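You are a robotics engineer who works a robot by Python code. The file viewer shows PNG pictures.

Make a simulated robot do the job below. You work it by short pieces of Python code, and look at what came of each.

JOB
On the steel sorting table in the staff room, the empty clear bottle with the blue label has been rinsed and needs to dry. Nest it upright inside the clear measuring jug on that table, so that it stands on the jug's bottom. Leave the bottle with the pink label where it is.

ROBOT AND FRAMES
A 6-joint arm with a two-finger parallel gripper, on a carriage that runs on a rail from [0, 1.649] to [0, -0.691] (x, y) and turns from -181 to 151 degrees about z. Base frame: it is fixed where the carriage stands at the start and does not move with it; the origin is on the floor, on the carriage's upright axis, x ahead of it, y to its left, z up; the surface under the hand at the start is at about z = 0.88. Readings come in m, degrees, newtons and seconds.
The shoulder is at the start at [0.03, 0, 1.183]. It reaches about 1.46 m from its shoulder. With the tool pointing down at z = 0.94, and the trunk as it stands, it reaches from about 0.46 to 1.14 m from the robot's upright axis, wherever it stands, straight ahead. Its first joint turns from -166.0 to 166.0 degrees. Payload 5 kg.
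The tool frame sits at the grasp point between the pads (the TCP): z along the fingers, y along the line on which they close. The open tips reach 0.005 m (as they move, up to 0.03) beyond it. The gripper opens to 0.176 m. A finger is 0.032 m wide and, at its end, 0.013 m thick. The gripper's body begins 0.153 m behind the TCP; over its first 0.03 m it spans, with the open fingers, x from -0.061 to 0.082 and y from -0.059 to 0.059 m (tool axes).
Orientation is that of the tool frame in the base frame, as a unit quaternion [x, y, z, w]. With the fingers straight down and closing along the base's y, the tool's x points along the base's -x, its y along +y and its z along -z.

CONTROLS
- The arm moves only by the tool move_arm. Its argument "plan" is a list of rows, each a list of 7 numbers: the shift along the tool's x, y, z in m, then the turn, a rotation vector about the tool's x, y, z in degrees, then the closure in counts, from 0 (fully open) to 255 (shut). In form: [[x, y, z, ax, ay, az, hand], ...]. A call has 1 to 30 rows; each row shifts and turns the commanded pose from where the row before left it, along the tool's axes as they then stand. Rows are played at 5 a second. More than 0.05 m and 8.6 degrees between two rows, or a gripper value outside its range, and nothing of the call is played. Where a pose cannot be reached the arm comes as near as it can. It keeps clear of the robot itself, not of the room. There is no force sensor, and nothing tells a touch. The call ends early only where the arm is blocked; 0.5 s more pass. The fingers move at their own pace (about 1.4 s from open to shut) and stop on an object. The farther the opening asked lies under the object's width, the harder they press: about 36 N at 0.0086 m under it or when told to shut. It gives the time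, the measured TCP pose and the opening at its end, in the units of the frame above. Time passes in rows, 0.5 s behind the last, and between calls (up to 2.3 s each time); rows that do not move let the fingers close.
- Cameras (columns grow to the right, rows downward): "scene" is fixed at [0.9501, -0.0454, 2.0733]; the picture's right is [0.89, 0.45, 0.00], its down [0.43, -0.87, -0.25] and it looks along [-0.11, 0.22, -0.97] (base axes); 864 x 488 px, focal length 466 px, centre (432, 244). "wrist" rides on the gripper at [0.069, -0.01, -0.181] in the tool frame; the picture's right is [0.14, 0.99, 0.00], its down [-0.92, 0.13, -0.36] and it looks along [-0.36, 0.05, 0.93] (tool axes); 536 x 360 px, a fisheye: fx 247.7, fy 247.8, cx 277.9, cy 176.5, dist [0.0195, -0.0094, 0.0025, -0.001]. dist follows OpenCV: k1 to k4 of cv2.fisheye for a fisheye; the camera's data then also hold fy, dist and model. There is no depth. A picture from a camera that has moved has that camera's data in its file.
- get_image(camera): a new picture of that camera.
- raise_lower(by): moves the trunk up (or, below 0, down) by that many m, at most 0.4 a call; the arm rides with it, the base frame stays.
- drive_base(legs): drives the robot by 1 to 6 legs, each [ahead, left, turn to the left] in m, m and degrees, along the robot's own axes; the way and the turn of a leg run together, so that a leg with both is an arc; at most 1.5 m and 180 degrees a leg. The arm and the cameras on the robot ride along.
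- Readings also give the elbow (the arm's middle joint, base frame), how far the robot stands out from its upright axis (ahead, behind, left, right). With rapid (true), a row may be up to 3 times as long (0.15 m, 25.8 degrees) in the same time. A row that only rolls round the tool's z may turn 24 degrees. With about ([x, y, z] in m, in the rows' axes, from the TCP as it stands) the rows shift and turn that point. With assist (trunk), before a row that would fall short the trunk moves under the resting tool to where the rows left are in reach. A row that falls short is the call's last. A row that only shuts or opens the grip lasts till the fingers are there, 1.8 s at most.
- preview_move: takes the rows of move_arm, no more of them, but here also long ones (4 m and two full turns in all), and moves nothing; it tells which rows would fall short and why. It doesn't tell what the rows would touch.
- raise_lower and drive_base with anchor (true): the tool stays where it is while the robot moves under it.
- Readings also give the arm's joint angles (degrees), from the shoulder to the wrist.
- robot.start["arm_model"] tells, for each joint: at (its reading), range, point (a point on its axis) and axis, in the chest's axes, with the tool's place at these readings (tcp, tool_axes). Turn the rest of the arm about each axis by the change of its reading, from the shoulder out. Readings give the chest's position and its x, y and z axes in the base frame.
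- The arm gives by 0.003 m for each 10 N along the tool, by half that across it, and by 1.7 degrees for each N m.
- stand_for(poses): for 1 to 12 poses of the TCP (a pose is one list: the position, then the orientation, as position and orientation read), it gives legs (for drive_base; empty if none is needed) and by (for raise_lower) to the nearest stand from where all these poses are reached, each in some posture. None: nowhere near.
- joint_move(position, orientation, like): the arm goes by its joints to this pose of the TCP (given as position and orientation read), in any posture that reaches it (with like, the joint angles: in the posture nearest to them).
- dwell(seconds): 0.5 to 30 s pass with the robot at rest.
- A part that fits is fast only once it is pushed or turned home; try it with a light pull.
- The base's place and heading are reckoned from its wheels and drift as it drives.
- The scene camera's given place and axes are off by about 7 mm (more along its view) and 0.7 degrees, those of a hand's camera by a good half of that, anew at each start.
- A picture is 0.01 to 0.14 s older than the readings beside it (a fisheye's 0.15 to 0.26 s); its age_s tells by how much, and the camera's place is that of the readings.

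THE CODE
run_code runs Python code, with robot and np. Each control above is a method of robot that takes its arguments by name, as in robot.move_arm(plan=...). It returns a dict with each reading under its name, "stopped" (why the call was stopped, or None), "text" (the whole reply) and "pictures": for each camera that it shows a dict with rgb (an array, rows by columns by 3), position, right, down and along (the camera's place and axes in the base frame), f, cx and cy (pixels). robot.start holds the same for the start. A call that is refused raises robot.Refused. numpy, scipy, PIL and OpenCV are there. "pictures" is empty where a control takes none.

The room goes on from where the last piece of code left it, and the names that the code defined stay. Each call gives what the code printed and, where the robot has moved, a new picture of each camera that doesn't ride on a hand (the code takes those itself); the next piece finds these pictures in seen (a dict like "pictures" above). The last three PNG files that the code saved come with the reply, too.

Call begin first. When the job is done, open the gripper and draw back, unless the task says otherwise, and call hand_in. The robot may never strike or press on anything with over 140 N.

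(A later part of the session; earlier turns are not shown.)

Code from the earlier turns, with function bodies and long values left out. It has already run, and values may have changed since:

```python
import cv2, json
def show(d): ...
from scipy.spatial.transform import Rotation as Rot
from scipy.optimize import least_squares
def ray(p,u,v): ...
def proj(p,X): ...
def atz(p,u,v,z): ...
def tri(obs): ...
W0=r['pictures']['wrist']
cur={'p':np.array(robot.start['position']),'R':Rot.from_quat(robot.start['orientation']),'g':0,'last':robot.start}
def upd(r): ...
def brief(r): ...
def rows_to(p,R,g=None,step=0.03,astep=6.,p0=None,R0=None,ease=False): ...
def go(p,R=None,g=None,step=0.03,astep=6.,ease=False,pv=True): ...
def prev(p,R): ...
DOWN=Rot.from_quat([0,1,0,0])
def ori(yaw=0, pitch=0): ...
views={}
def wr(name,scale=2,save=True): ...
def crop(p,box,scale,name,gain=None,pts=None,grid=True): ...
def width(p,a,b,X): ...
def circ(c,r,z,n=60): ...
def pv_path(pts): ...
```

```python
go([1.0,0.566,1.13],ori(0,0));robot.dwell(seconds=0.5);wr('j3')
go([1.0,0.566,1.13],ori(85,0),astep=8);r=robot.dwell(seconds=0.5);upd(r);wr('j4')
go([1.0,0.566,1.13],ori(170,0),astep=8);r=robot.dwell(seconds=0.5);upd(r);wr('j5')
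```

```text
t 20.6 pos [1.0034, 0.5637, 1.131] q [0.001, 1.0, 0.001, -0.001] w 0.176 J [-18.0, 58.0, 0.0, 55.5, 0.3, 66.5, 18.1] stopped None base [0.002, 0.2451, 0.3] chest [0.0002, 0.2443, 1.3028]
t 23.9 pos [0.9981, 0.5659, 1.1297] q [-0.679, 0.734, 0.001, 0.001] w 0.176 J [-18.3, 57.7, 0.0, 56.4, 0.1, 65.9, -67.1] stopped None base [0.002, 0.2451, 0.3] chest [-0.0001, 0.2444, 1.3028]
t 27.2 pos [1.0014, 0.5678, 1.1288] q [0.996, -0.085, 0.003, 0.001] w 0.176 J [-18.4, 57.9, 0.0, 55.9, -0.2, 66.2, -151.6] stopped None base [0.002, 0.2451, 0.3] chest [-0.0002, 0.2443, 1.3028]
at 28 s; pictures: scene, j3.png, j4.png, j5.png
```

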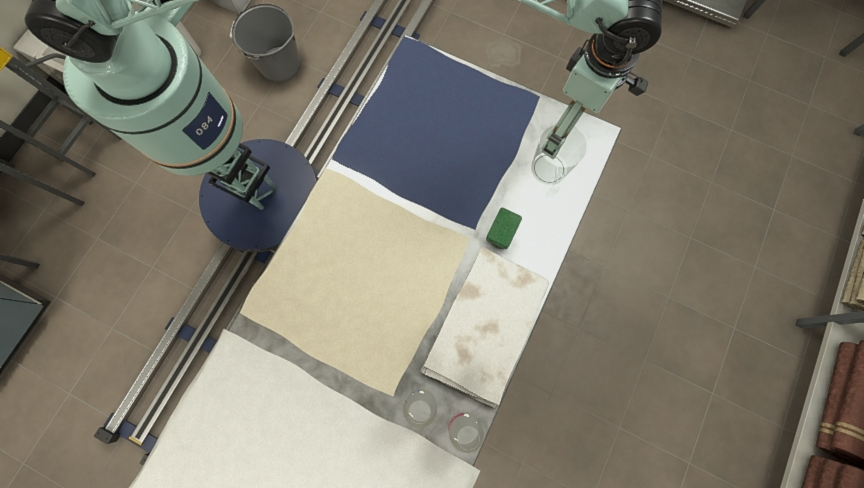

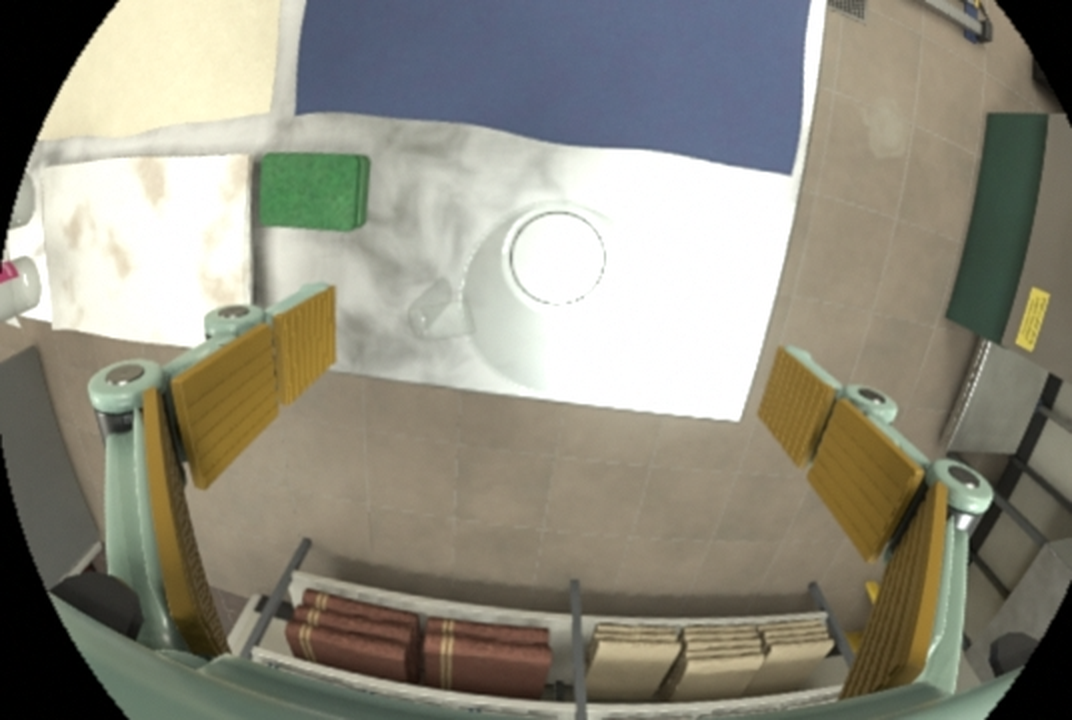

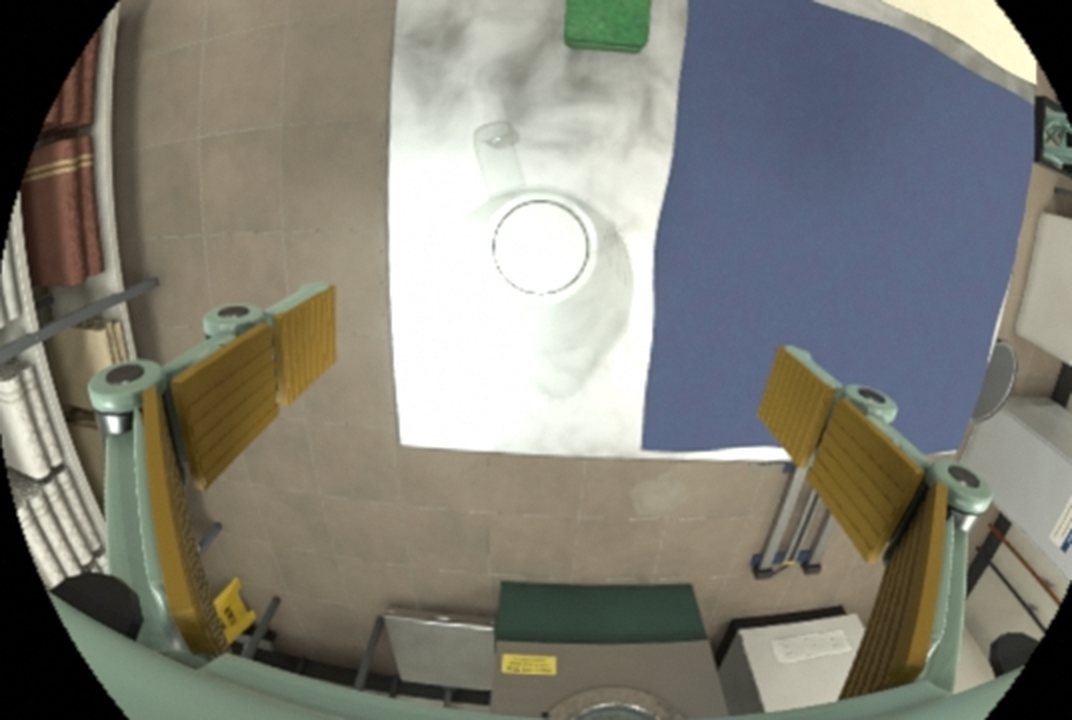

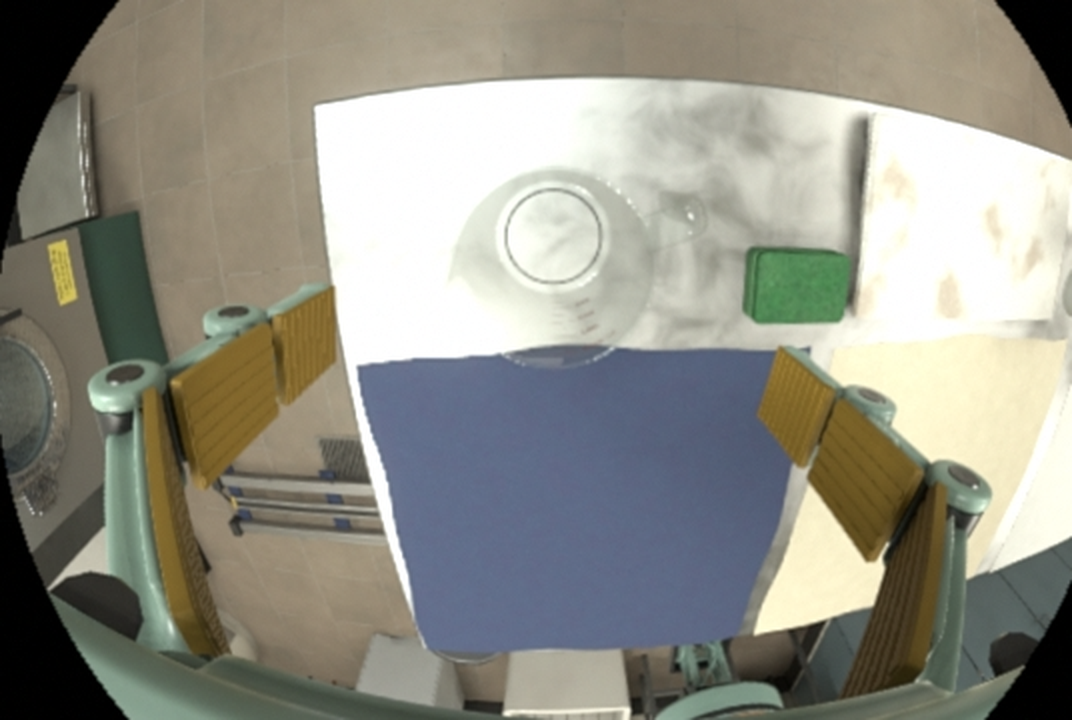

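```python
from scipy.ndimage import map_coordinates, gaussian_filter
def gray(p): return p['rgb'].astype(float).mean(2)
def ringpts(p,c,rx,ry,n=48,w=3.5):
    g=gray(p);out=[]
    for t in np.linspace(0,2*np.pi,n,endpoint=False):
        s=np.arange(-w,w+.01,.1);d=np.array([np.cos(t),np.sin(t)])
        b=np.array(c)+np.array([rx,ry])*d
        vals=0
        for o in (-0.7,0,0.7):
            P=b[None]+s[:,None]*d+o*np.array([-d[1],d[0]])
            vals=vals+map_coordinates(g,[P[:,1],P[:,0]],order=3)
        i=np.argmin(vals)
        if 3<i<len(s)-4: out.append(b+s[i]*d)
    return np.array(out)
rings={'j1':ringpts(views['j1'],(268,192),19,17),'j2':ringpts(views['j2'],(271,166),23,18.5),
'j3':ringpts(views['j3'],(278.7,129),23.5,23),'j4':ringpts(views['j4'],(270,123.2),23.5,23.5),'j5':ringpts(views['j5'],(276.5,117.5),23.7,23.7)}
print({k:len(v) for k,v in rings.items()})
def corr(p,c):
    q=dict(p);M=np.stack([p['right'],p['down'],p['along']],1)
    U,_,Vt=np.linalg.svd(M);M=U@Vt
    q['position']=p['position']+M@c[:3];M2=M@Rot.from_rotvec(c[3:6]).as_matrix()
    q['right'],q['down'],q['along']=M2.T;return q
# corner of the table and of the blue cloth (pixels at 2x -> 1x)
f2=lambda u,v:(u/2-.25,v/2-.25)
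tc={'j1':f2(687,498),'j2':f2(711,456),'j3':f2(741,420),'j4':f2(400,444),'j5':f2(315,105)}
bc={'j1':f2(731,312),'j2':f2(786,260),'j3':f2(792,175),'j4':f2(642,449),'j5':f2(358,366)}
def res(x):
    c=x[:6];J=x[6:10];o=[]
    for k,P in rings.items():
        q=corr(views[k],c)
        for u,v in P:
            X=atz(q,u,v,J[2]);o.append((np.hypot(*(X[:2]-J[:2]))-J[3])/0.002*0.4)
        o+=list((proj(q,x[10:13])[0]-tc[k])/1.0);o+=list((proj(q,x[13:16])[0]-bc[k])/1.0)
    o+=list(c[:3]/0.004)+list(c[3:]/np.radians(0.45))
    return np.array(o)
x0=np.array([0]*6+[1.0,.566,.88,.04,1.13,.77,.88,.92,.76,.88],float)
sol=least_squares(res,x0,loss='soft_l1');x=sol.x
print(x[:3],np.degrees(x[3:6]),x[6:10],x[10:13],x[13:16],np.sqrt(np.mean(sol.fun**2)))
CC=x[:6].copy()
for k in rings:
    q=corr(views[k],CC);P=np.array([atz(q,u,v,x[8]) for u,v in rings[k]])
    s=least_squares(lambda y:np.hypot(P[:,0]-y[0],P[:,1]-y[1])-y[2],[1,.566,.04],loss='soft_l1',f_scale=.001);print(k,s.x,proj(q,x[10:13])[0]-tc[k],proj(q,x[13:16])[0]-bc[k])
```

```text
{'j1': 48, 'j2': 48, 'j3': 48, 'j4': 48, 'j5': 48}
[0.0021 0.0009 0.0042] [ 0.1219  0.0338 -0.1099] [1.0109 0.5675 0.8807 0.0408] [1.149  0.7798 0.8741] [0.8974 0.7643 0.8814] 0.22126346704305583
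j1 [1.012  0.5677 0.0409] [-0.1125 -0.0722] [-0.2152  0.0452]
j2 [1.0102 0.5667 0.0405] [ 0.2313 -0.2665] [ 0.1298 -0.0339]
j3 [1.0114 0.5676 0.0409] [-0.6729  0.1905] [-0.612  -0.5821]
j4 [1.0099 0.5669 0.0407] [-0.2058  0.7264] [-0.3128  0.9352]
j5 [1.0109 0.5687 0.0409] [0.1169 0.1938] [-0.0803 -0.1584]
at 28 s; pictures: none, as the robot has not moved
```

```python
JC=x[6:8].copy()
rim={'j1':[(231.3,233.5),(234.5,240.5),(239,245.5),(250,253),(262,256),(283,252.6),(233,213),(246,201.5),(266,196.8)],
'j2':[(231,240),(241,247),(252,251.5),(270,254),(224,224),(231,204.5),(242,198),(260,196),(278,197),(287,200.5),(292,203)],
'j5':[f2(617,188),f2(634,208),f2(652,265),f2(610,349),f2(555,367),f2(510,356),f2(555,168),f2(500,184)]}
def rr(y):
    o=[]
    for k,P in rim.items():
        q=corr(views[k],CC)
        for u,v in P:
            X=atz(q,u,v,y[2]);o.append(np.hypot(*(X[:2]-y[:2]))-y[3])
    return np.array(o)
s=least_squares(rr,[*JC,1.02,.06],loss='soft_l1',f_scale=.001);print(s.x,(s.fun*1000).round(1))
RIM=s.x
for k,box,n in (('j2',(190,130,335,270),'c1'),('j5',(205,70,365,200),'c2')):
    q=corr(views[k],CC)
    crop(views[k],box,7,n,gain=(90,255),pts=[(proj(q,circ(RIM[:2],RIM[3],RIM[2])),(255,0,0)),(proj(q,circ(JC,.0465,.879)),(0,0,255))])
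```

```text
[1.0107 0.5683 1.0278 0.0591] [ 0.6  1.4  1.1  1.8  1.6  1.3  0.3 -1.1 -0.5 -0.5 -0.9 -0.8 -0.4 -2.2
  0.7  1.3 -0.8  0.7 -0.  -0.1  0.5 -0.6 -1.5  0.2  0.8 -0.4 -0.7 -1.4]
at 28 s; pictures: c1.png, c2.png
```

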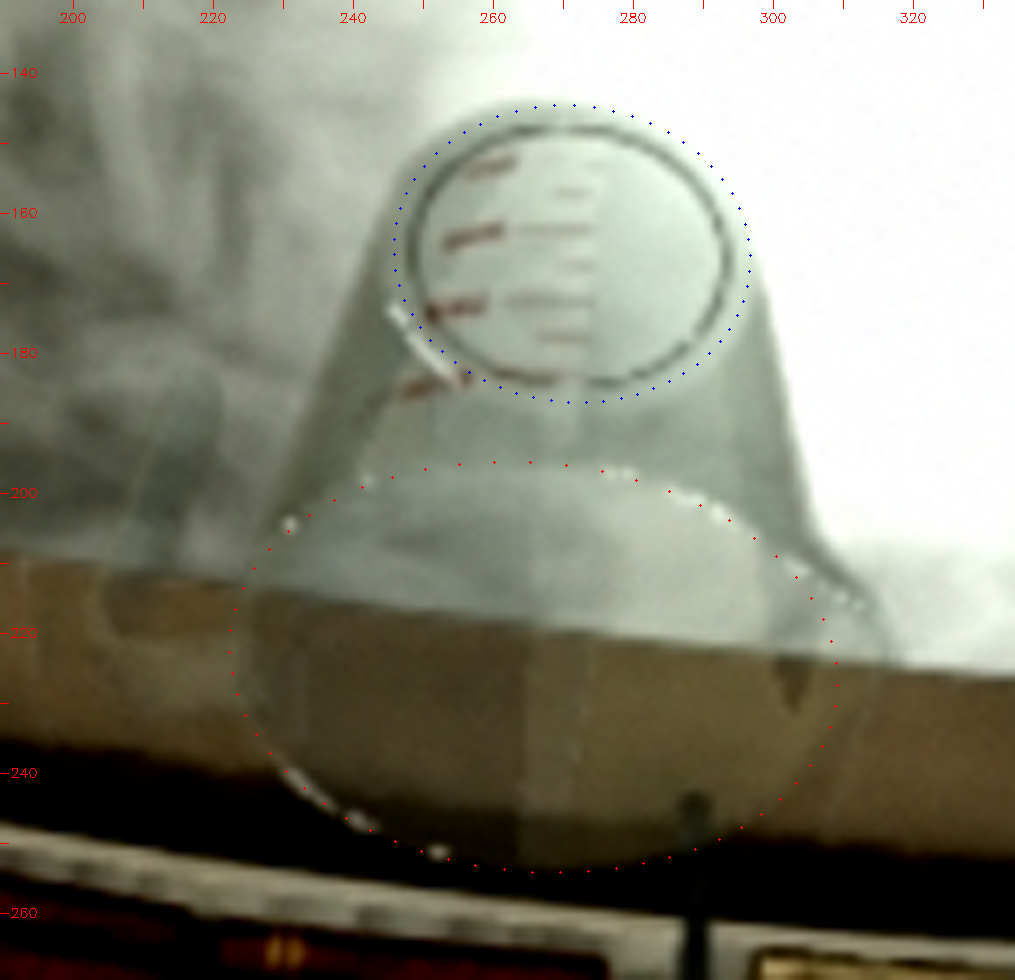

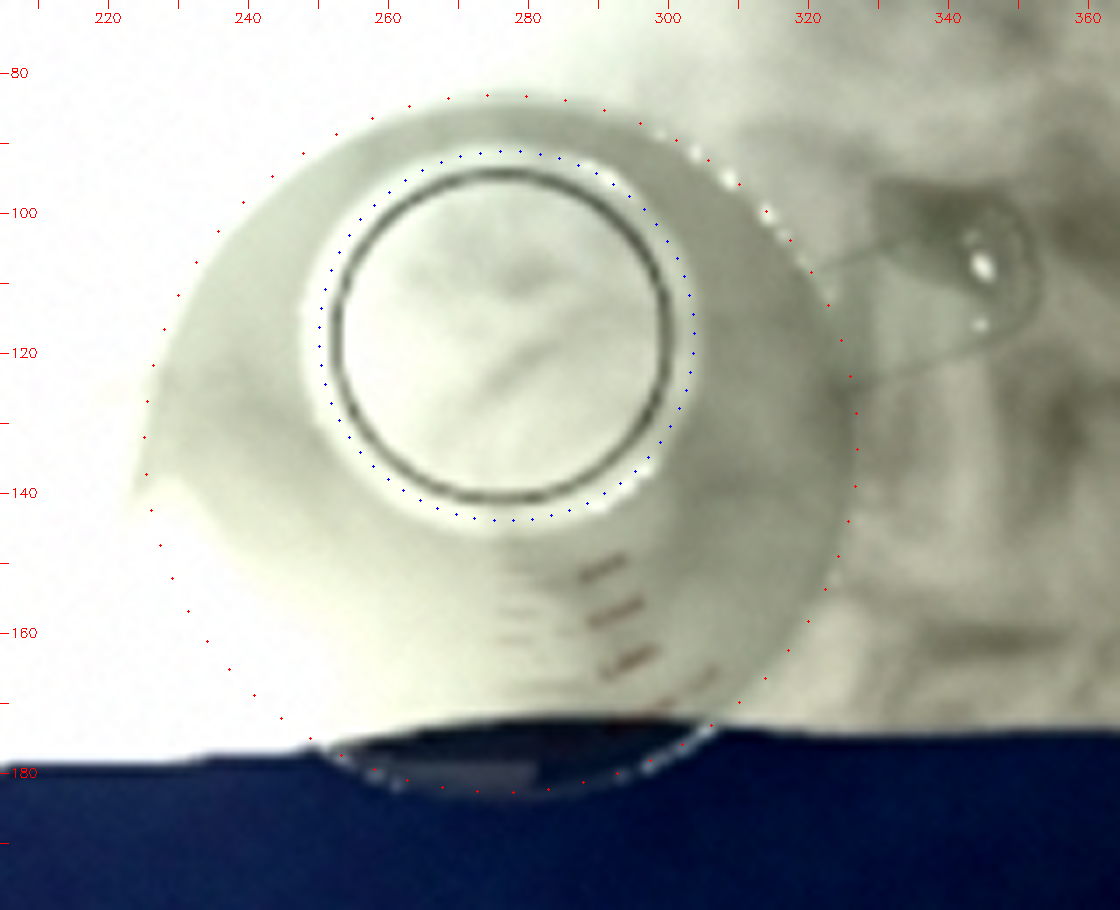

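```python
go([0.98,0.45,1.18],ori(60,0),astep=8)
go([0.95,0.10,1.18],ori(-40,0),astep=8)
pv_path([([0.975,0.0,1.15],ori(-90,0)),([0.975,-0.02,1.04],ori(-90,35))])
```

```text
t 30.9 pos [0.9797, 0.4506, 1.1791] q [-0.499, 0.867, 0.0, -0.002] w 0.176 J [-12.1, 50.7, 0.0, 65.5, -0.1, 64.0, -47.7] stopped None base [0.002, 0.2452, 0.3] chest [-0.0003, 0.2444, 1.3027]
t 33.9 pos [0.9527, 0.0975, 1.1825] q [0.342, 0.94, 0.004, -0.005] w 0.176 J [9.3, 47.2, 0.0, 73.0, 0.5, 60.3, 30.5] stopped None base [0.0019, 0.2451, 0.3] chest [-0.0002, 0.2445, 1.3027]
4 every row is in reach
at 34 s; pictures: scene
```

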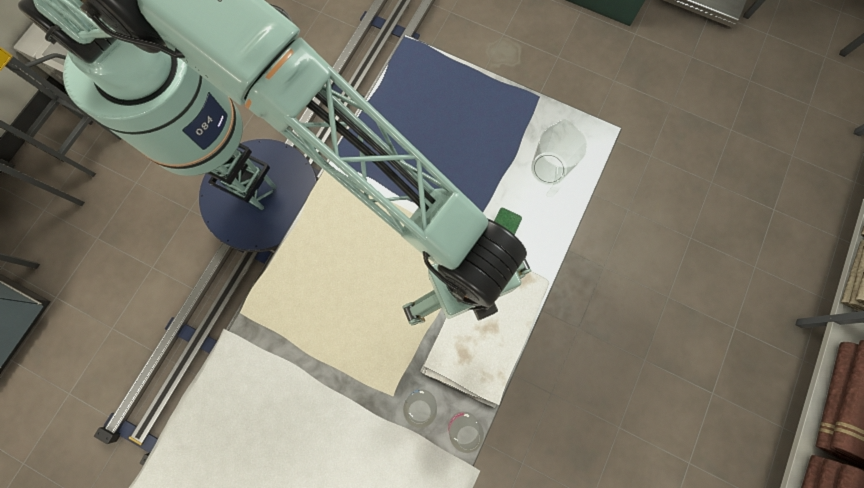

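```python
def settle(t=0.5):
    r=robot.dwell(seconds=t);upd(r);return r
go([0.975,-0.03,1.12],ori(-90,10),astep=8);settle();wr('b1')
go([0.975,-0.025,1.03],ori(-90,42),astep=6);settle();wr('b2')
```

```text
t 35.8 pos [0.9747, -0.0299, 1.12] q [0.703, 0.705, -0.064, 0.066] w 0.176 J [12.8, 52.9, 0.0, 69.1, -12.4, 56.2, 84.0] stopped None base [0.002, 0.2452, 0.3] chest [-0.0001, 0.2443, 1.3028]
t 38.6 pos [0.9748, -0.0246, 1.0307] q [0.658, 0.662, -0.251, 0.255] w 0.176 J [2.9, 60.3, 0.0, 76.0, -53.9, 55.7, 123.5] stopped None base [0.002, 0.2451, 0.3] chest [-0.0002, 0.2443, 1.3028]
at 39 s; pictures: scene, b1.png, b2.png
```

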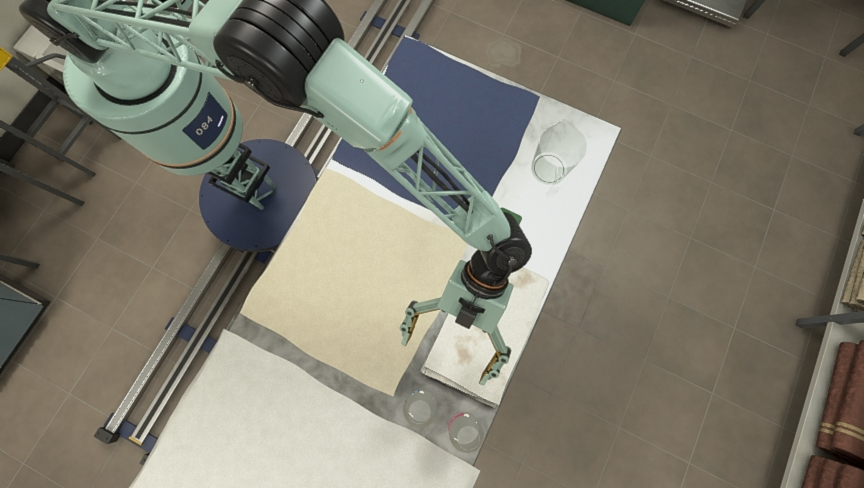

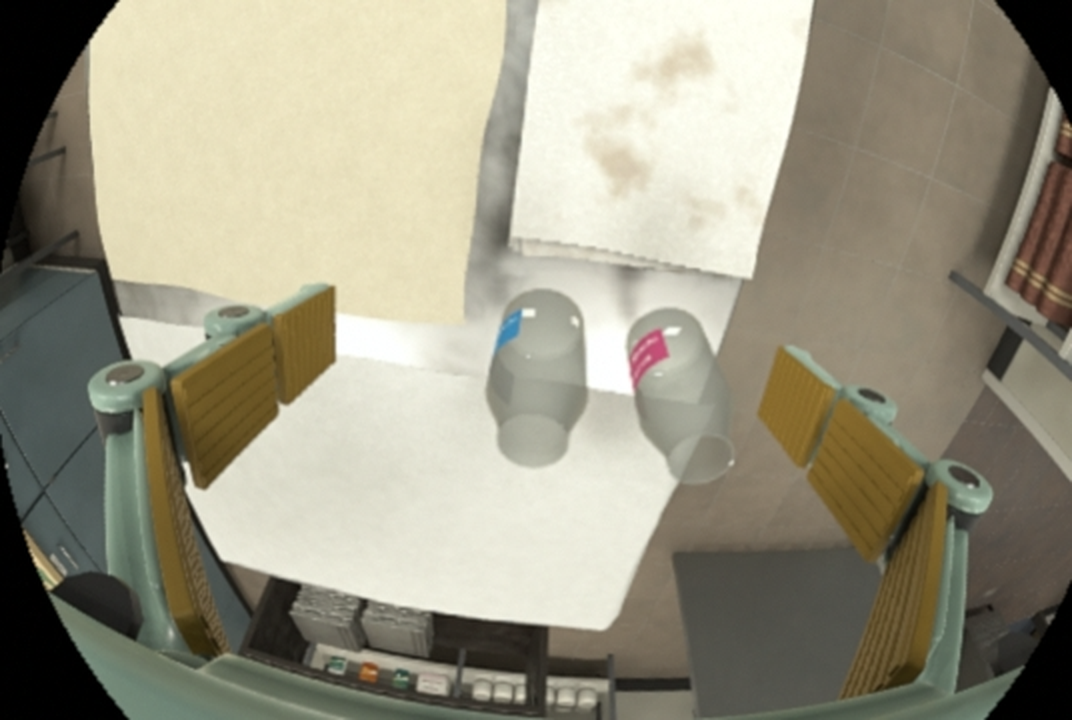

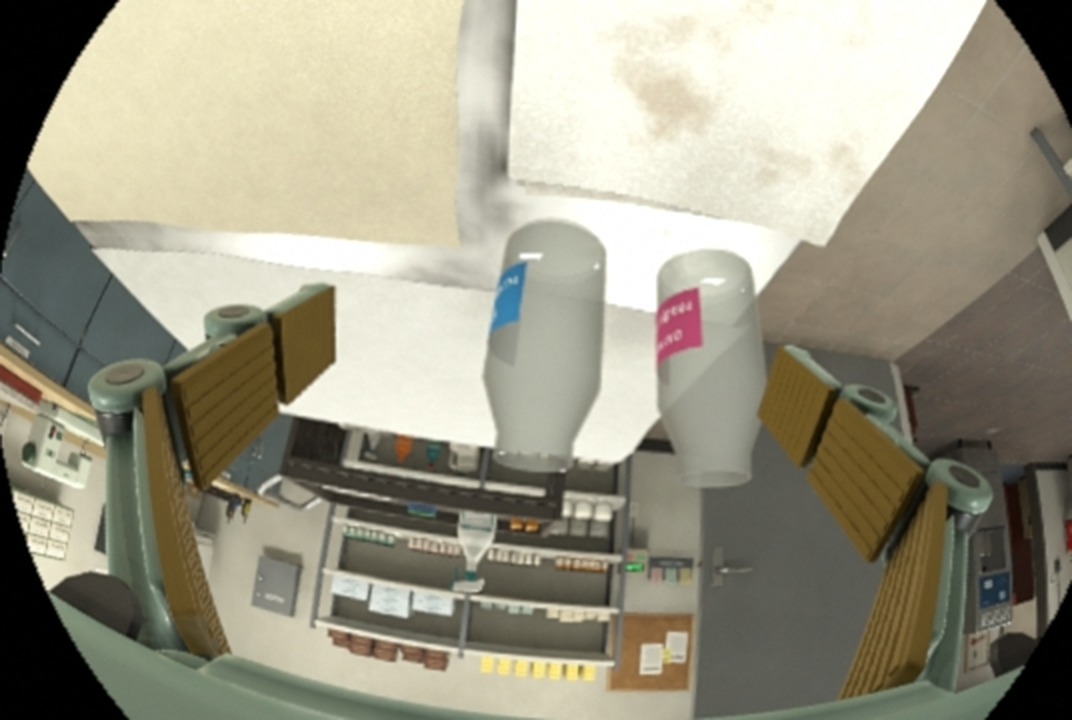

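```python
crop(views['b1'],(230,135,310,245),9,'c1',gain=(110,255))
crop(views['b2'],(230,100,320,245),7,'c2',gain=(90,255))
```

```text
at 39 s; pictures: c1.png, c2.png
```

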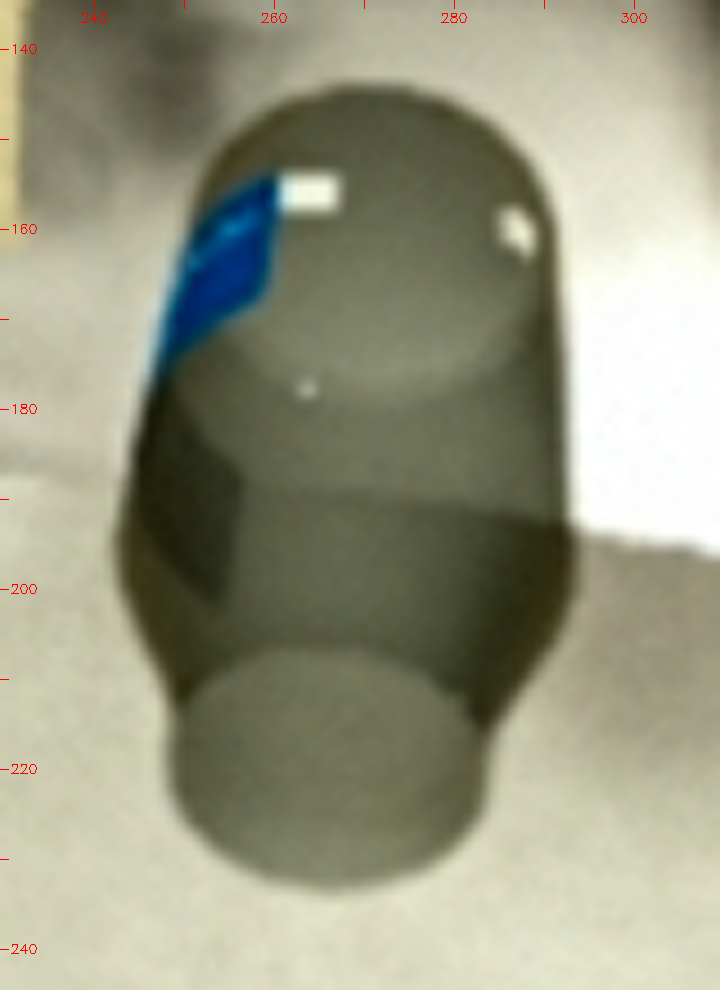

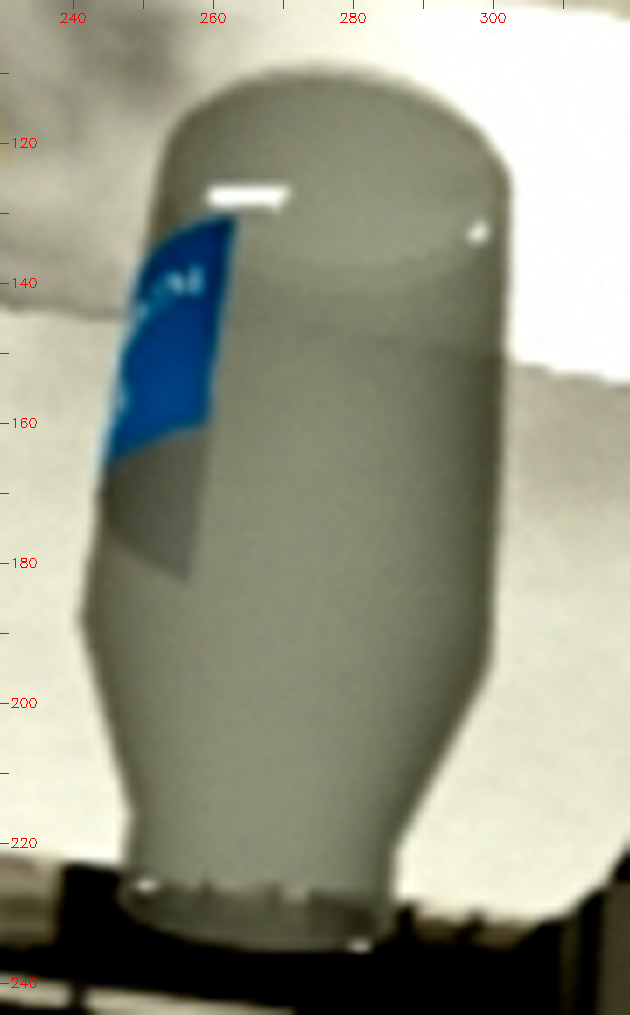

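```python
go([0.975,-0.03,1.13],ori(-90,0),astep=6)
go([0.975,-0.14,1.12],ori(-90,0));settle();wr('b3',save=False)
go([0.975,-0.145,1.12],ori(0,0),astep=8);settle();wr('b4')
crop(views['b3'],(225,95,325,195),9,'c1',gain=(70,255))
crop(views['b4'],(225,95,325,195),9,'c2',gain=(70,255))
```

```text
t 41.0 pos [0.9747, -0.0306, 1.1284] q [0.709, 0.705, 0.0, 0.003] w 0.176 J [16.3, 53.7, 0.0, 65.5, -0.2, 60.6, 74.2] stopped None base [0.002, 0.2451, 0.3] chest [-0.0009, 0.2431, 1.3027]
t 42.9 pos [0.9747, -0.1388, 1.1188] q [0.708, 0.706, 0.002, -0.002] w 0.176 J [22.2, 58.2, 0.0, 56.5, 0.2, 65.5, 68.0] stopped None base [0.002, 0.2451, 0.3] chest [-0.0013, 0.2429, 1.3027]
t 46.1 pos [0.9754, -0.1454, 1.1225] q [-0.005, 1.0, 0.002, -0.001] w 0.176 J [22.5, 58.4, 0.0, 55.7, 0.1, 66.2, -23.0] stopped None base [0.002, 0.2451, 0.3] chest [-0.0014, 0.2429, 1.3028]
at 47 s; pictures: scene, b4.png, c1.png, c2.png
```

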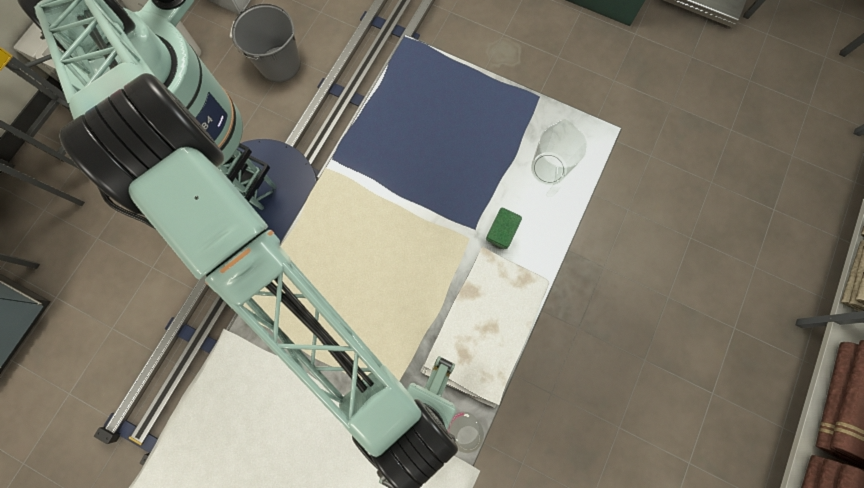

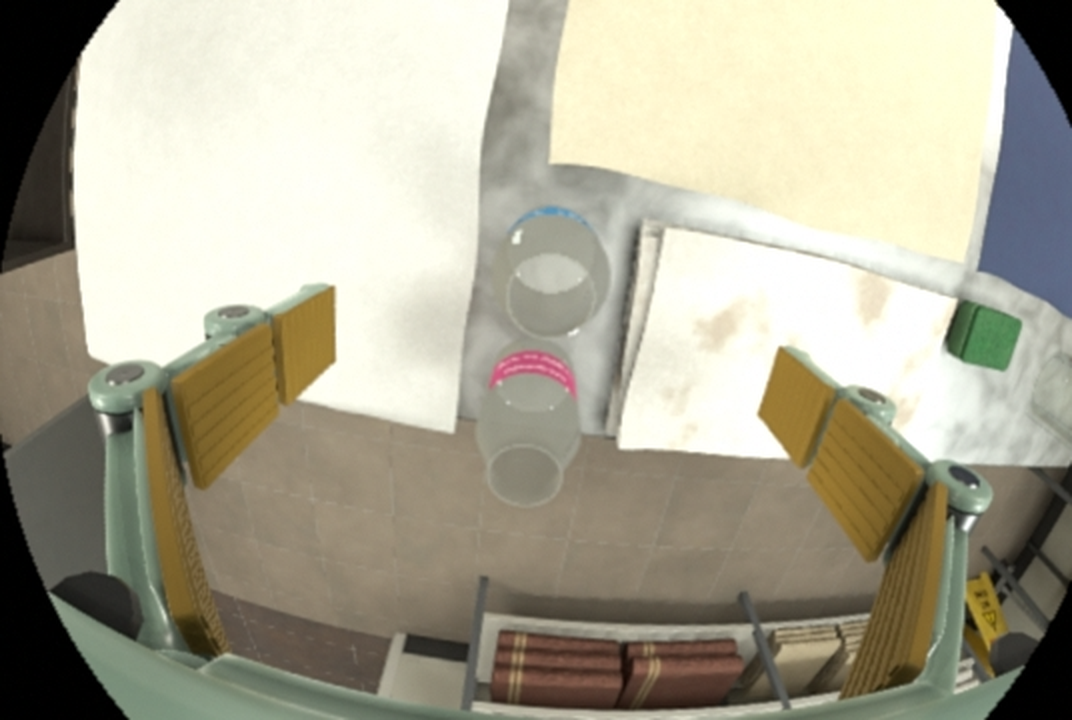

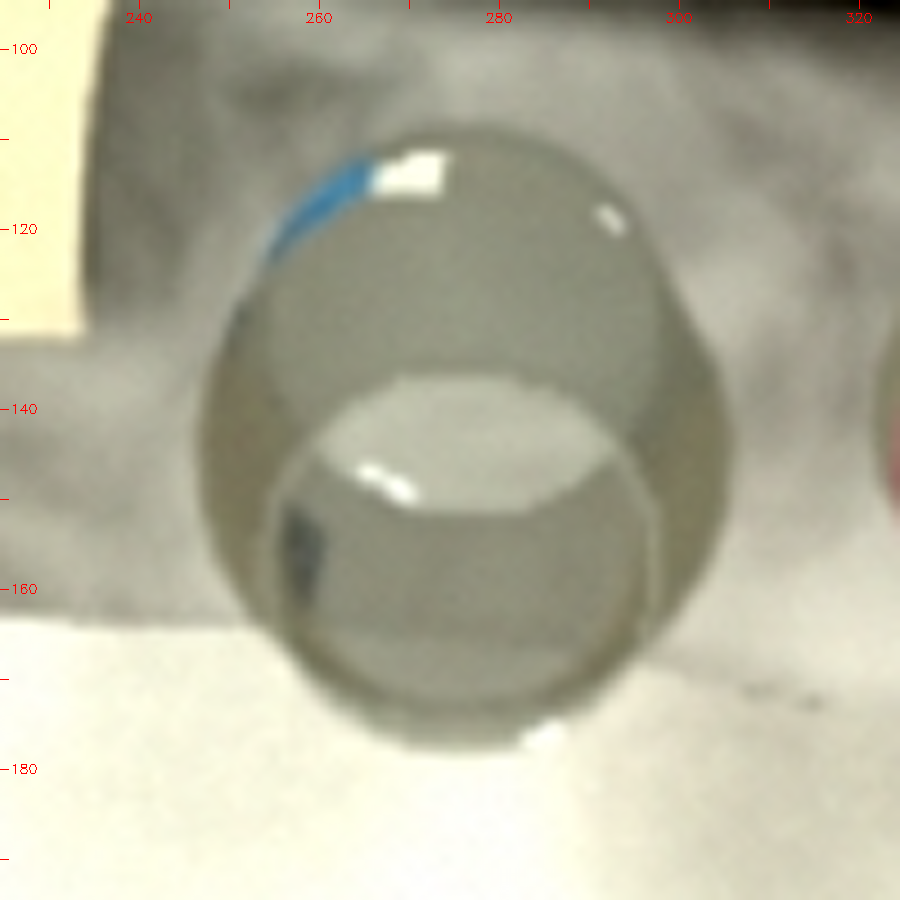

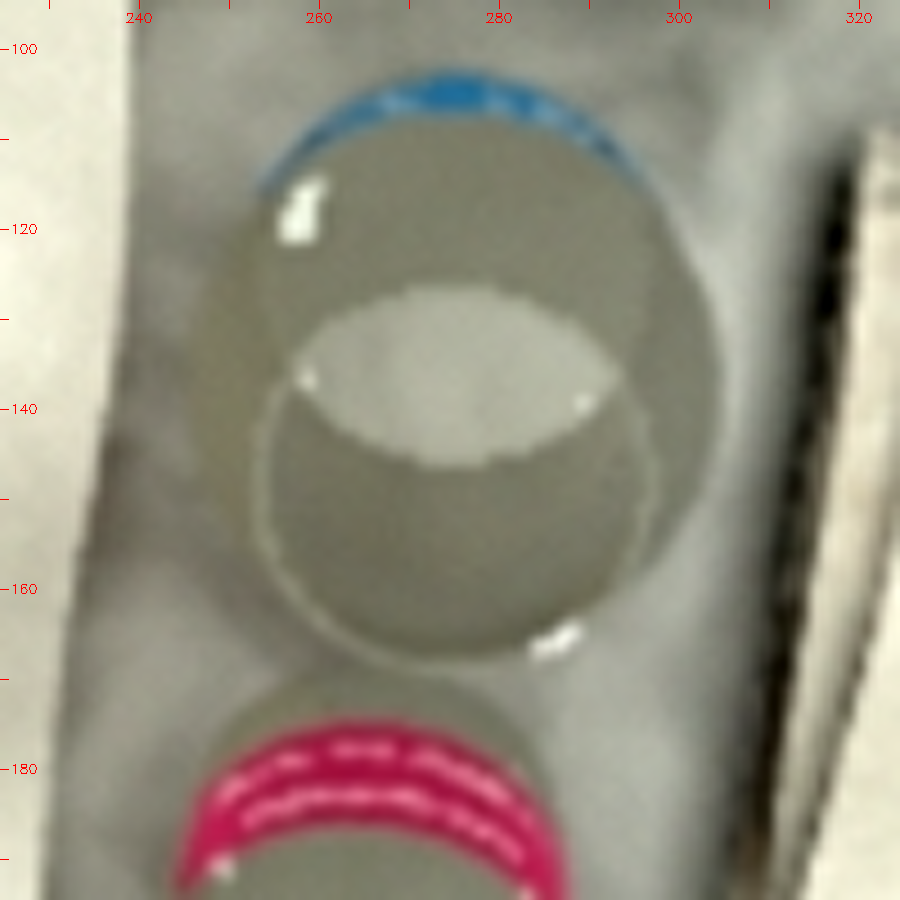

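```python
mouth={'b1':[(248.2,219),(252,227),(258,231.5),(266,233.2),(275,231.5),(281,227),(283.7,220),(265,206.2),(255,208.3),(276,209)],
'b2':[(246.5,227),(255,233),(268,235.2),(281,235),(286,231)],
'b3':[(253.3,157),(275.5,135.8),(298.5,157),(276,178.2),(261,172),(291,172.5),(264,139),(288,139)],
'b4':[(252.4,148),(275,125.8),(297.8,148),(275,169.5),(259,163),(291,163),(262,130),(288,130)]}
def mr(y):
    o=[]
    for k,P in mouth.items():
        q=corr(views[k],CC);C=proj(q,circ(y[:2],y[3],y[2],720));c0=proj(q,[y[0],y[1],y[2]])[0]
        for u,v in P:
            d=np.hypot(C[:,0]-u,C[:,1]-v);i=d.argmin();t=C[(i+1)%720]-C[i-1];t/=np.linalg.norm(t)
            o.append(t[0]*(v-C[i,1])-t[1]*(u-C[i,0]))
    return np.array(o)
s=least_squares(mr,[.977,-.147,1.042,.024],diff_step=1e-4);print(s.x,s.fun.round(1));BM=s.x
# profile from b2 silhouettes
def sil(q,u,v,c):
    d=ray(q,u,v);o=q['position'];t=((c-o[:2])@d[:2])/(d[:2]@d[:2]);X=o+t*d
    return np.round([X[2],np.hypot(*(X[:2]-c))],4)
q=corr(views['b2'],CC)
for a,b in [((252.5,122),(302.7,127)),((246,160),(301.3,165)),((241,188),(300,193.5)),((248.3,216),(286,220.5)),((247.3,225),(286,228))]:
    print(sil(q,*a,BM[:2]),sil(q,*b,BM[:2]))
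for zt in (0.872,0.876,0.88):
    print(zt,[np.hypot(*(atz(corr(views[k],CC),u,v,zt)[:2]-BM[:2])).round(4) for k,u,v in [('b2',276,108.7),('b1',271,143.8),('b3',276,108.5),('b4',275,102.3)]])
```

```text
[ 0.9759 -0.1471  1.0433  0.0238] [-0.8 -0.2  0.6  0.8  0.6  0.2 -0.2 -1.2 -1.1 -0.9  0.  -0.9 -0.8 -0.3
  1.9  0.7 -0.7 -0.2  0.2 -0.1 -0.2 -0.3 -0.7 -0.8  0.5  1.5  0.  -0.7
  0.8 -0.3  0.9]
[0.8854 0.0376] [0.8835 0.0379]
[0.9512 0.0366] [0.949  0.0386]
[0.9926 0.0367] [0.9909 0.039 ]
[1.0272 0.0223] [1.0274 0.0241]
[1.0387 0.022 ] [1.0369 0.0249]
0.872 [np.float64(0.0254), np.float64(0.0296), np.float64(0.036), np.float64(0.0377)]
0.876 [np.float64(0.0297), np.float64(0.0314), np.float64(0.0364), np.float64(0.0379)]
0.88 [np.float64(0.034), np.float64(0.0332), np.float64(0.0367), np.float64(0.0382)]
at 47 s; pictures: none, as the robot has not moved
```

```python
def grip(g,n=1):
    r=robot.move_arm(plan=[[0,0,0,0,0,0,g]]*n);cur['g']=g;upd(r);brief(r);return r
grip(160);wr('g160',save=False)
grip(190);wr('g190',save=False)
crop(views['g190'],(170,100,390,290),5,'c1')
crop(views['g160'],(170,100,390,290),5,'c2')
```

```text
t 48.0 pos [0.9754, -0.1454, 1.1225] q [-0.003, 1.0, 0.001, -0.001] w 0.0655 J [22.5, 58.4, 0.0, 55.7, 0.0, 66.2, -22.7] stopped None base [0.002, 0.2451, 0.3] chest [-0.0014, 0.2429, 1.3028]
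t 48.6 pos [0.9754, -0.1454, 1.1225] q [-0.003, 1.0, 0.001, -0.001] w 0.0447 J [22.5, 58.4, 0.0, 55.7, 0.0, 66.2, -22.7] stopped None base [0.002, 0.2451, 0.3] chest [-0.0014, 0.2429, 1.3028]
at 49 s; pictures: scene, c1.png, c2.png
```

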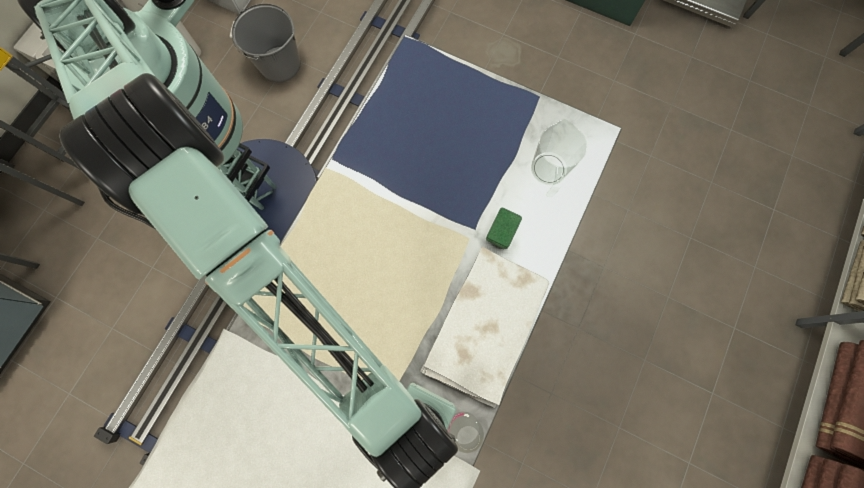

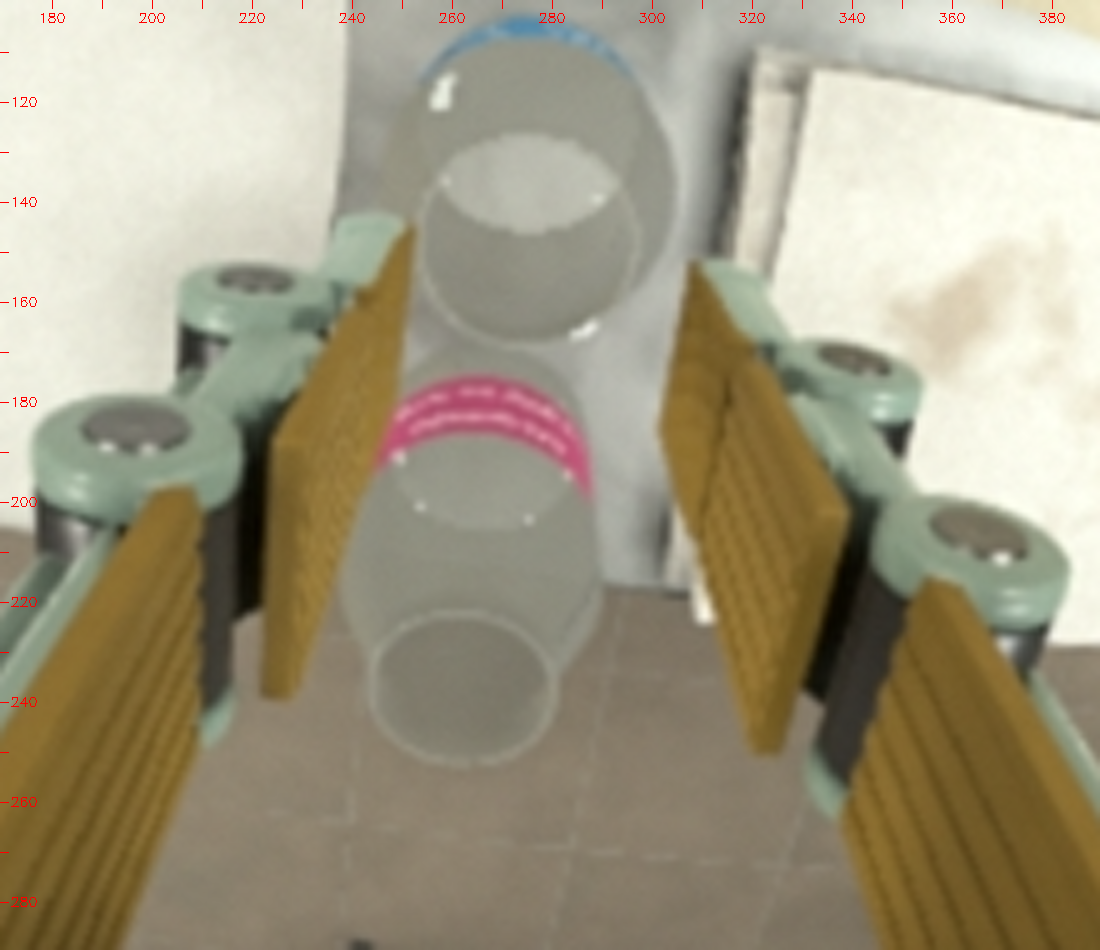

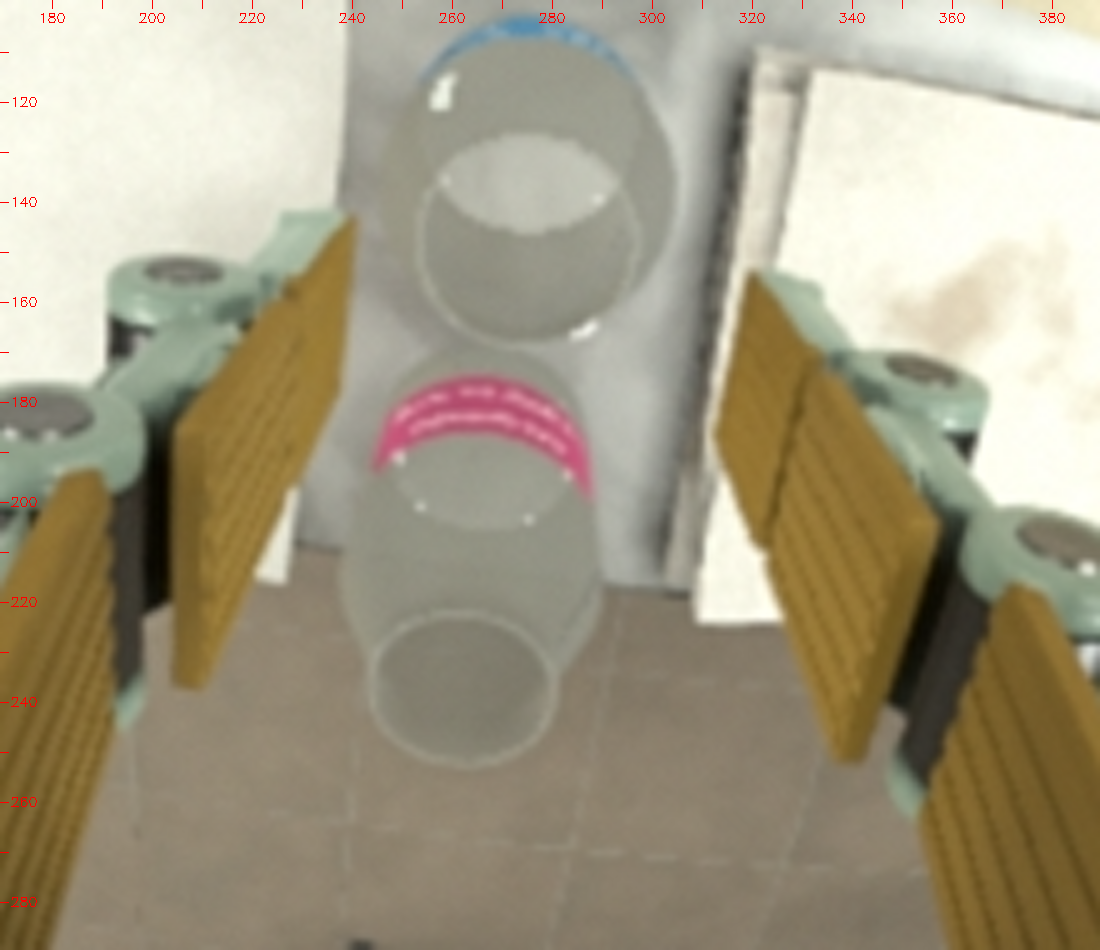

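```python
def totool(p,X): return p['tR'].inv().apply(np.atleast_2d(X)-p['tp'])
def tobase(p,X): return p['tR'].apply(np.atleast_2d(X))+p['tp']
for k,w,pts in [('g190',.0447,[(252.3,144),(250,178),(308,152),(301.7,186)]),('g160',.0655,[(240.7,143),(237.5,177),(319.5,153.7),(312.7,187)]),('b4',.176,[f2(335,286),f2(335,363),f2(780,347),f2(758,416)])]:
    q=corr(views[k],CC)
    def f(y):
        T=np.array([[y[0]+y[3],y[1]-w/2,y[2]],[y[0]-y[3],y[1]-w/2,y[2]],[y[0]+y[3],y[1]+w/2,y[2]],[y[0]-y[3],y[1]+w/2,y[2]]])
        return (proj(q,tobase(q,T))-pts).ravel()
    s=least_squares(f,[0,0,.02,.016]);print(k,s.x,s.fun.round(1),totool(q,q['position']))
```

```text
g190 [0.002  0.0021 0.0156 0.0148] [ 0.7  0.3 -0.8  0.5  0.  -0.2  0.1 -0.6] [[ 0.0654 -0.007  -0.1769]]
g160 [0.0006 0.0021 0.0194 0.0151] [-0.  -0.   0.   0.1 -0.   0.   0.1 -0.1] [[ 0.0654 -0.007  -0.1769]]
b4 [-0.0011  0.0024 -0.0029  0.0159] [-0.2  0.3  0.2 -0.2 -0.1 -0.3  0.1  0.2] [[ 0.0654 -0.007  -0.1768]]
at 49 s; pictures: none, as the robot has not moved
```

```python
views['w0']=dict(W0)
def sub(k,uv):
    g=gray(views[k]).astype(np.float32);c=np.array([[uv]],np.float32)
    c2=cv2.cornerSubPix(g,c.copy(),(3,3),(-1,-1),(3,30,0.01))[0,0]
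    return c2 if np.hypot(*(c2-uv))<1.5 else np.array(uv)
feat={'cream':{'b1':f2(465,322),'b2':f2(460,246),'b4':f2(550,163),'b3':(234,132),'v1':f2(545,199),'v2':f2(542,218),'v3':f2(533,285),'w0':f2(624,406)},
'white':{'b4':f2(455,433),'v1':f2(472,393),'v2':f2(469,364),'v3':f2(464,483),'w0':f2(549,555)},
'towel':{'b1':f2(752,277),'b2':f2(824,246),'b4':f2(618,449),'v1':f2(611,423),'v3':f2(591,497),'w0':f2(658,566)},'tc':tc,'bc':bc}
feat={n:{k:sub(k,uv) for k,uv in d.items()} for n,d in feat.items()}
names=list(feat);vk=sorted({k for d in feat.values() for k in d})
F0=[tri([(corr(views[k],CC),*uv) for k,uv in feat[n].items()])[0] for n in names]
tips=[f2(335,286),f2(335,363),f2(780,347),f2(758,416)]
def unpack(x): return x[:6],x[6:10],x[10:14],x[14:17],x[17:20],x[20:20+3*len(names)].reshape(-1,3),x[20+3*len(names):].reshape(-1,6)
def cam(k,c,dv,off):
    q=corr(views[k],c);d=dv[vk.index(k)]
    q['position']=q['position']+d[:3]+(off if k[0] in 'vw' else 0)
    Rm=Rot.from_rotvec(d[3:])
    for a in ('right','down','along'): q[a]=Rm.apply(q[a])
    return q
def circres(q,P,y):
    C=proj(q,circ(y[:2],y[3],y[2],180));P=np.array(P,float)
    i=np.hypot(C[None,:,0]-P[:,:1],C[None,:,1]-P[:,1:]).argmin(1);t=C[(i+1)%180]-C[i-1];t/=np.linalg.norm(t,axis=1)[:,None]
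    return t[:,0]*(P[:,1]-C[i,1])-t[:,1]*(P[:,0]-C[i,0])
def res2(x):
    c,J,B,T,off,F,dv=unpack(x);Q={k:cam(k,c,dv,off) for k in vk};o=[]
    for k,P in rings.items(): o+=list(circres(Q[k],P[::4],J)/0.4)
    for k,P in mouth.items(): o+=list(circres(Q[k],P,B)/0.6)
    for n,X in zip(names,F):
        for k,uv in feat[n].items(): o+=list((proj(Q[k],X)[0]-uv)/0.5)
    q=corr(views['b4'],c);w=.176
    TT=np.array([[T[0]+T[2],-w/2,T[1]],[T[0]-T[2],-w/2,T[1]],[T[0]+T[2],w/2,T[1]],[T[0]-T[2],w/2,T[1]]])
    o+=list(((proj(q,tobase(q,TT))-tips)/0.6).ravel());o.append(T[0]/0.0005)
    o+=list(c[:3]/[.004,.004,.006])+list(c[3:]/np.radians(.45))+list(off/[.002,.003,.001])+list((dv/([.0007]*3+[np.radians(.12)]*3)).ravel())
    return np.array(o)
x0=np.r_[CC,JC,.881,.041,BM,0,0,.016,0,0,0,np.ravel(F0),np.zeros(6*len(vk))]
s=least_squares(res2,x0,loss='soft_l1',x_scale=0.001,max_nfev=25)
c,J,B,T,off,F,dv=unpack(s.x);print('cam',c[:3],np.degrees(c[3:]));print('jug',J,'mouth',B,'tips',T,'off',off);print(F,np.sqrt(np.mean(s.fun**2)))
cov=np.linalg.inv(s.jac.T@s.jac);print(np.sqrt(np.diag(cov))[:17])
```

```text
cam [-0.0015 -0.003   0.0081] [-0.1699  0.3992 -0.0503]
jug [1.0112 0.5673 0.8774 0.0407] mouth [ 0.9745 -0.1473  1.0396  0.0237] tips [-0.      0.0017  0.0159] off [-0.0007  0.0002  0.0003]
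[[ 0.9035 -0.1586  0.879 ]
 [ 1.1679 -0.2172  0.8704]
 [ 1.141  -0.0606  0.908 ]
 [ 1.1467  0.7759  0.8758]
 [ 0.8984  0.7633  0.8781]] 0.5757194423054043
[0.0007 0.0014 0.0031 0.0024 0.0026 0.0024 0.0007 0.0008 0.0031 0.0003
 0.0006 0.0008 0.0021 0.0002 0.0004 0.0033 0.0003]
at 49 s; pictures: none, as the robot has not moved
```

```python
CC=c.copy();JC=J[:2].copy();BM=B.copy()
grip(140)
go([0.975,-0.147,1.08],DOWN,step=0.015);settle()
go([0.975,-0.147,1.053],DOWN,step=0.008);r=settle();brief(r)
p=wr('pre',save=False);q=corr(p,CC)
crop(p,(190,100,370,260),6,'c1',pts=[(proj(q,circ(BM[:2],BM[3],BM[2])),(255,0,0))])
print(totool(p,BM[:3]))
```

```text
t 49.6 pos [0.9754, -0.1454, 1.1225] q [-0.003, 1.0, 0.001, -0.001] w 0.0796 J [22.5, 58.4, 0.0, 55.7, 0.0, 66.2, -22.7] stopped None base [0.002, 0.2451, 0.3] chest [-0.0014, 0.2429, 1.3028]
t 50.8 pos [0.977, -0.1469, 1.078] q [0.001, 1.0, 0.001, 0.0] w 0.0796 J [22.6, 60.2, 0.0, 57.2, 0.1, 62.7, -22.3] stopped None base [0.002, 0.2451, 0.3] chest [-0.0014, 0.243, 1.3028]
t 52.6 pos [0.9729, -0.1475, 1.0521] q [0.001, 1.0, 0.001, 0.0] w 0.0796 J [22.7, 61.1, 0.0, 58.4, 0.1, 60.6, -22.4] stopped None base [0.002, 0.2451, 0.3] chest [-0.0002, 0.2444, 1.3028]
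t 53.1 pos [0.9731, -0.1474, 1.0522] q [0.001, 1.0, 0.001, 0.0] w 0.0796 J [22.7, 61.0, 0.0, 58.4, 0.1, 60.5, -22.4] stopped None base [0.002, 0.2451, 0.3] chest [0.0, 0.2443, 1.3028]
[[-0.0014  0.0001  0.0126]]
at 53 s; pictures: scene, c1.png
```

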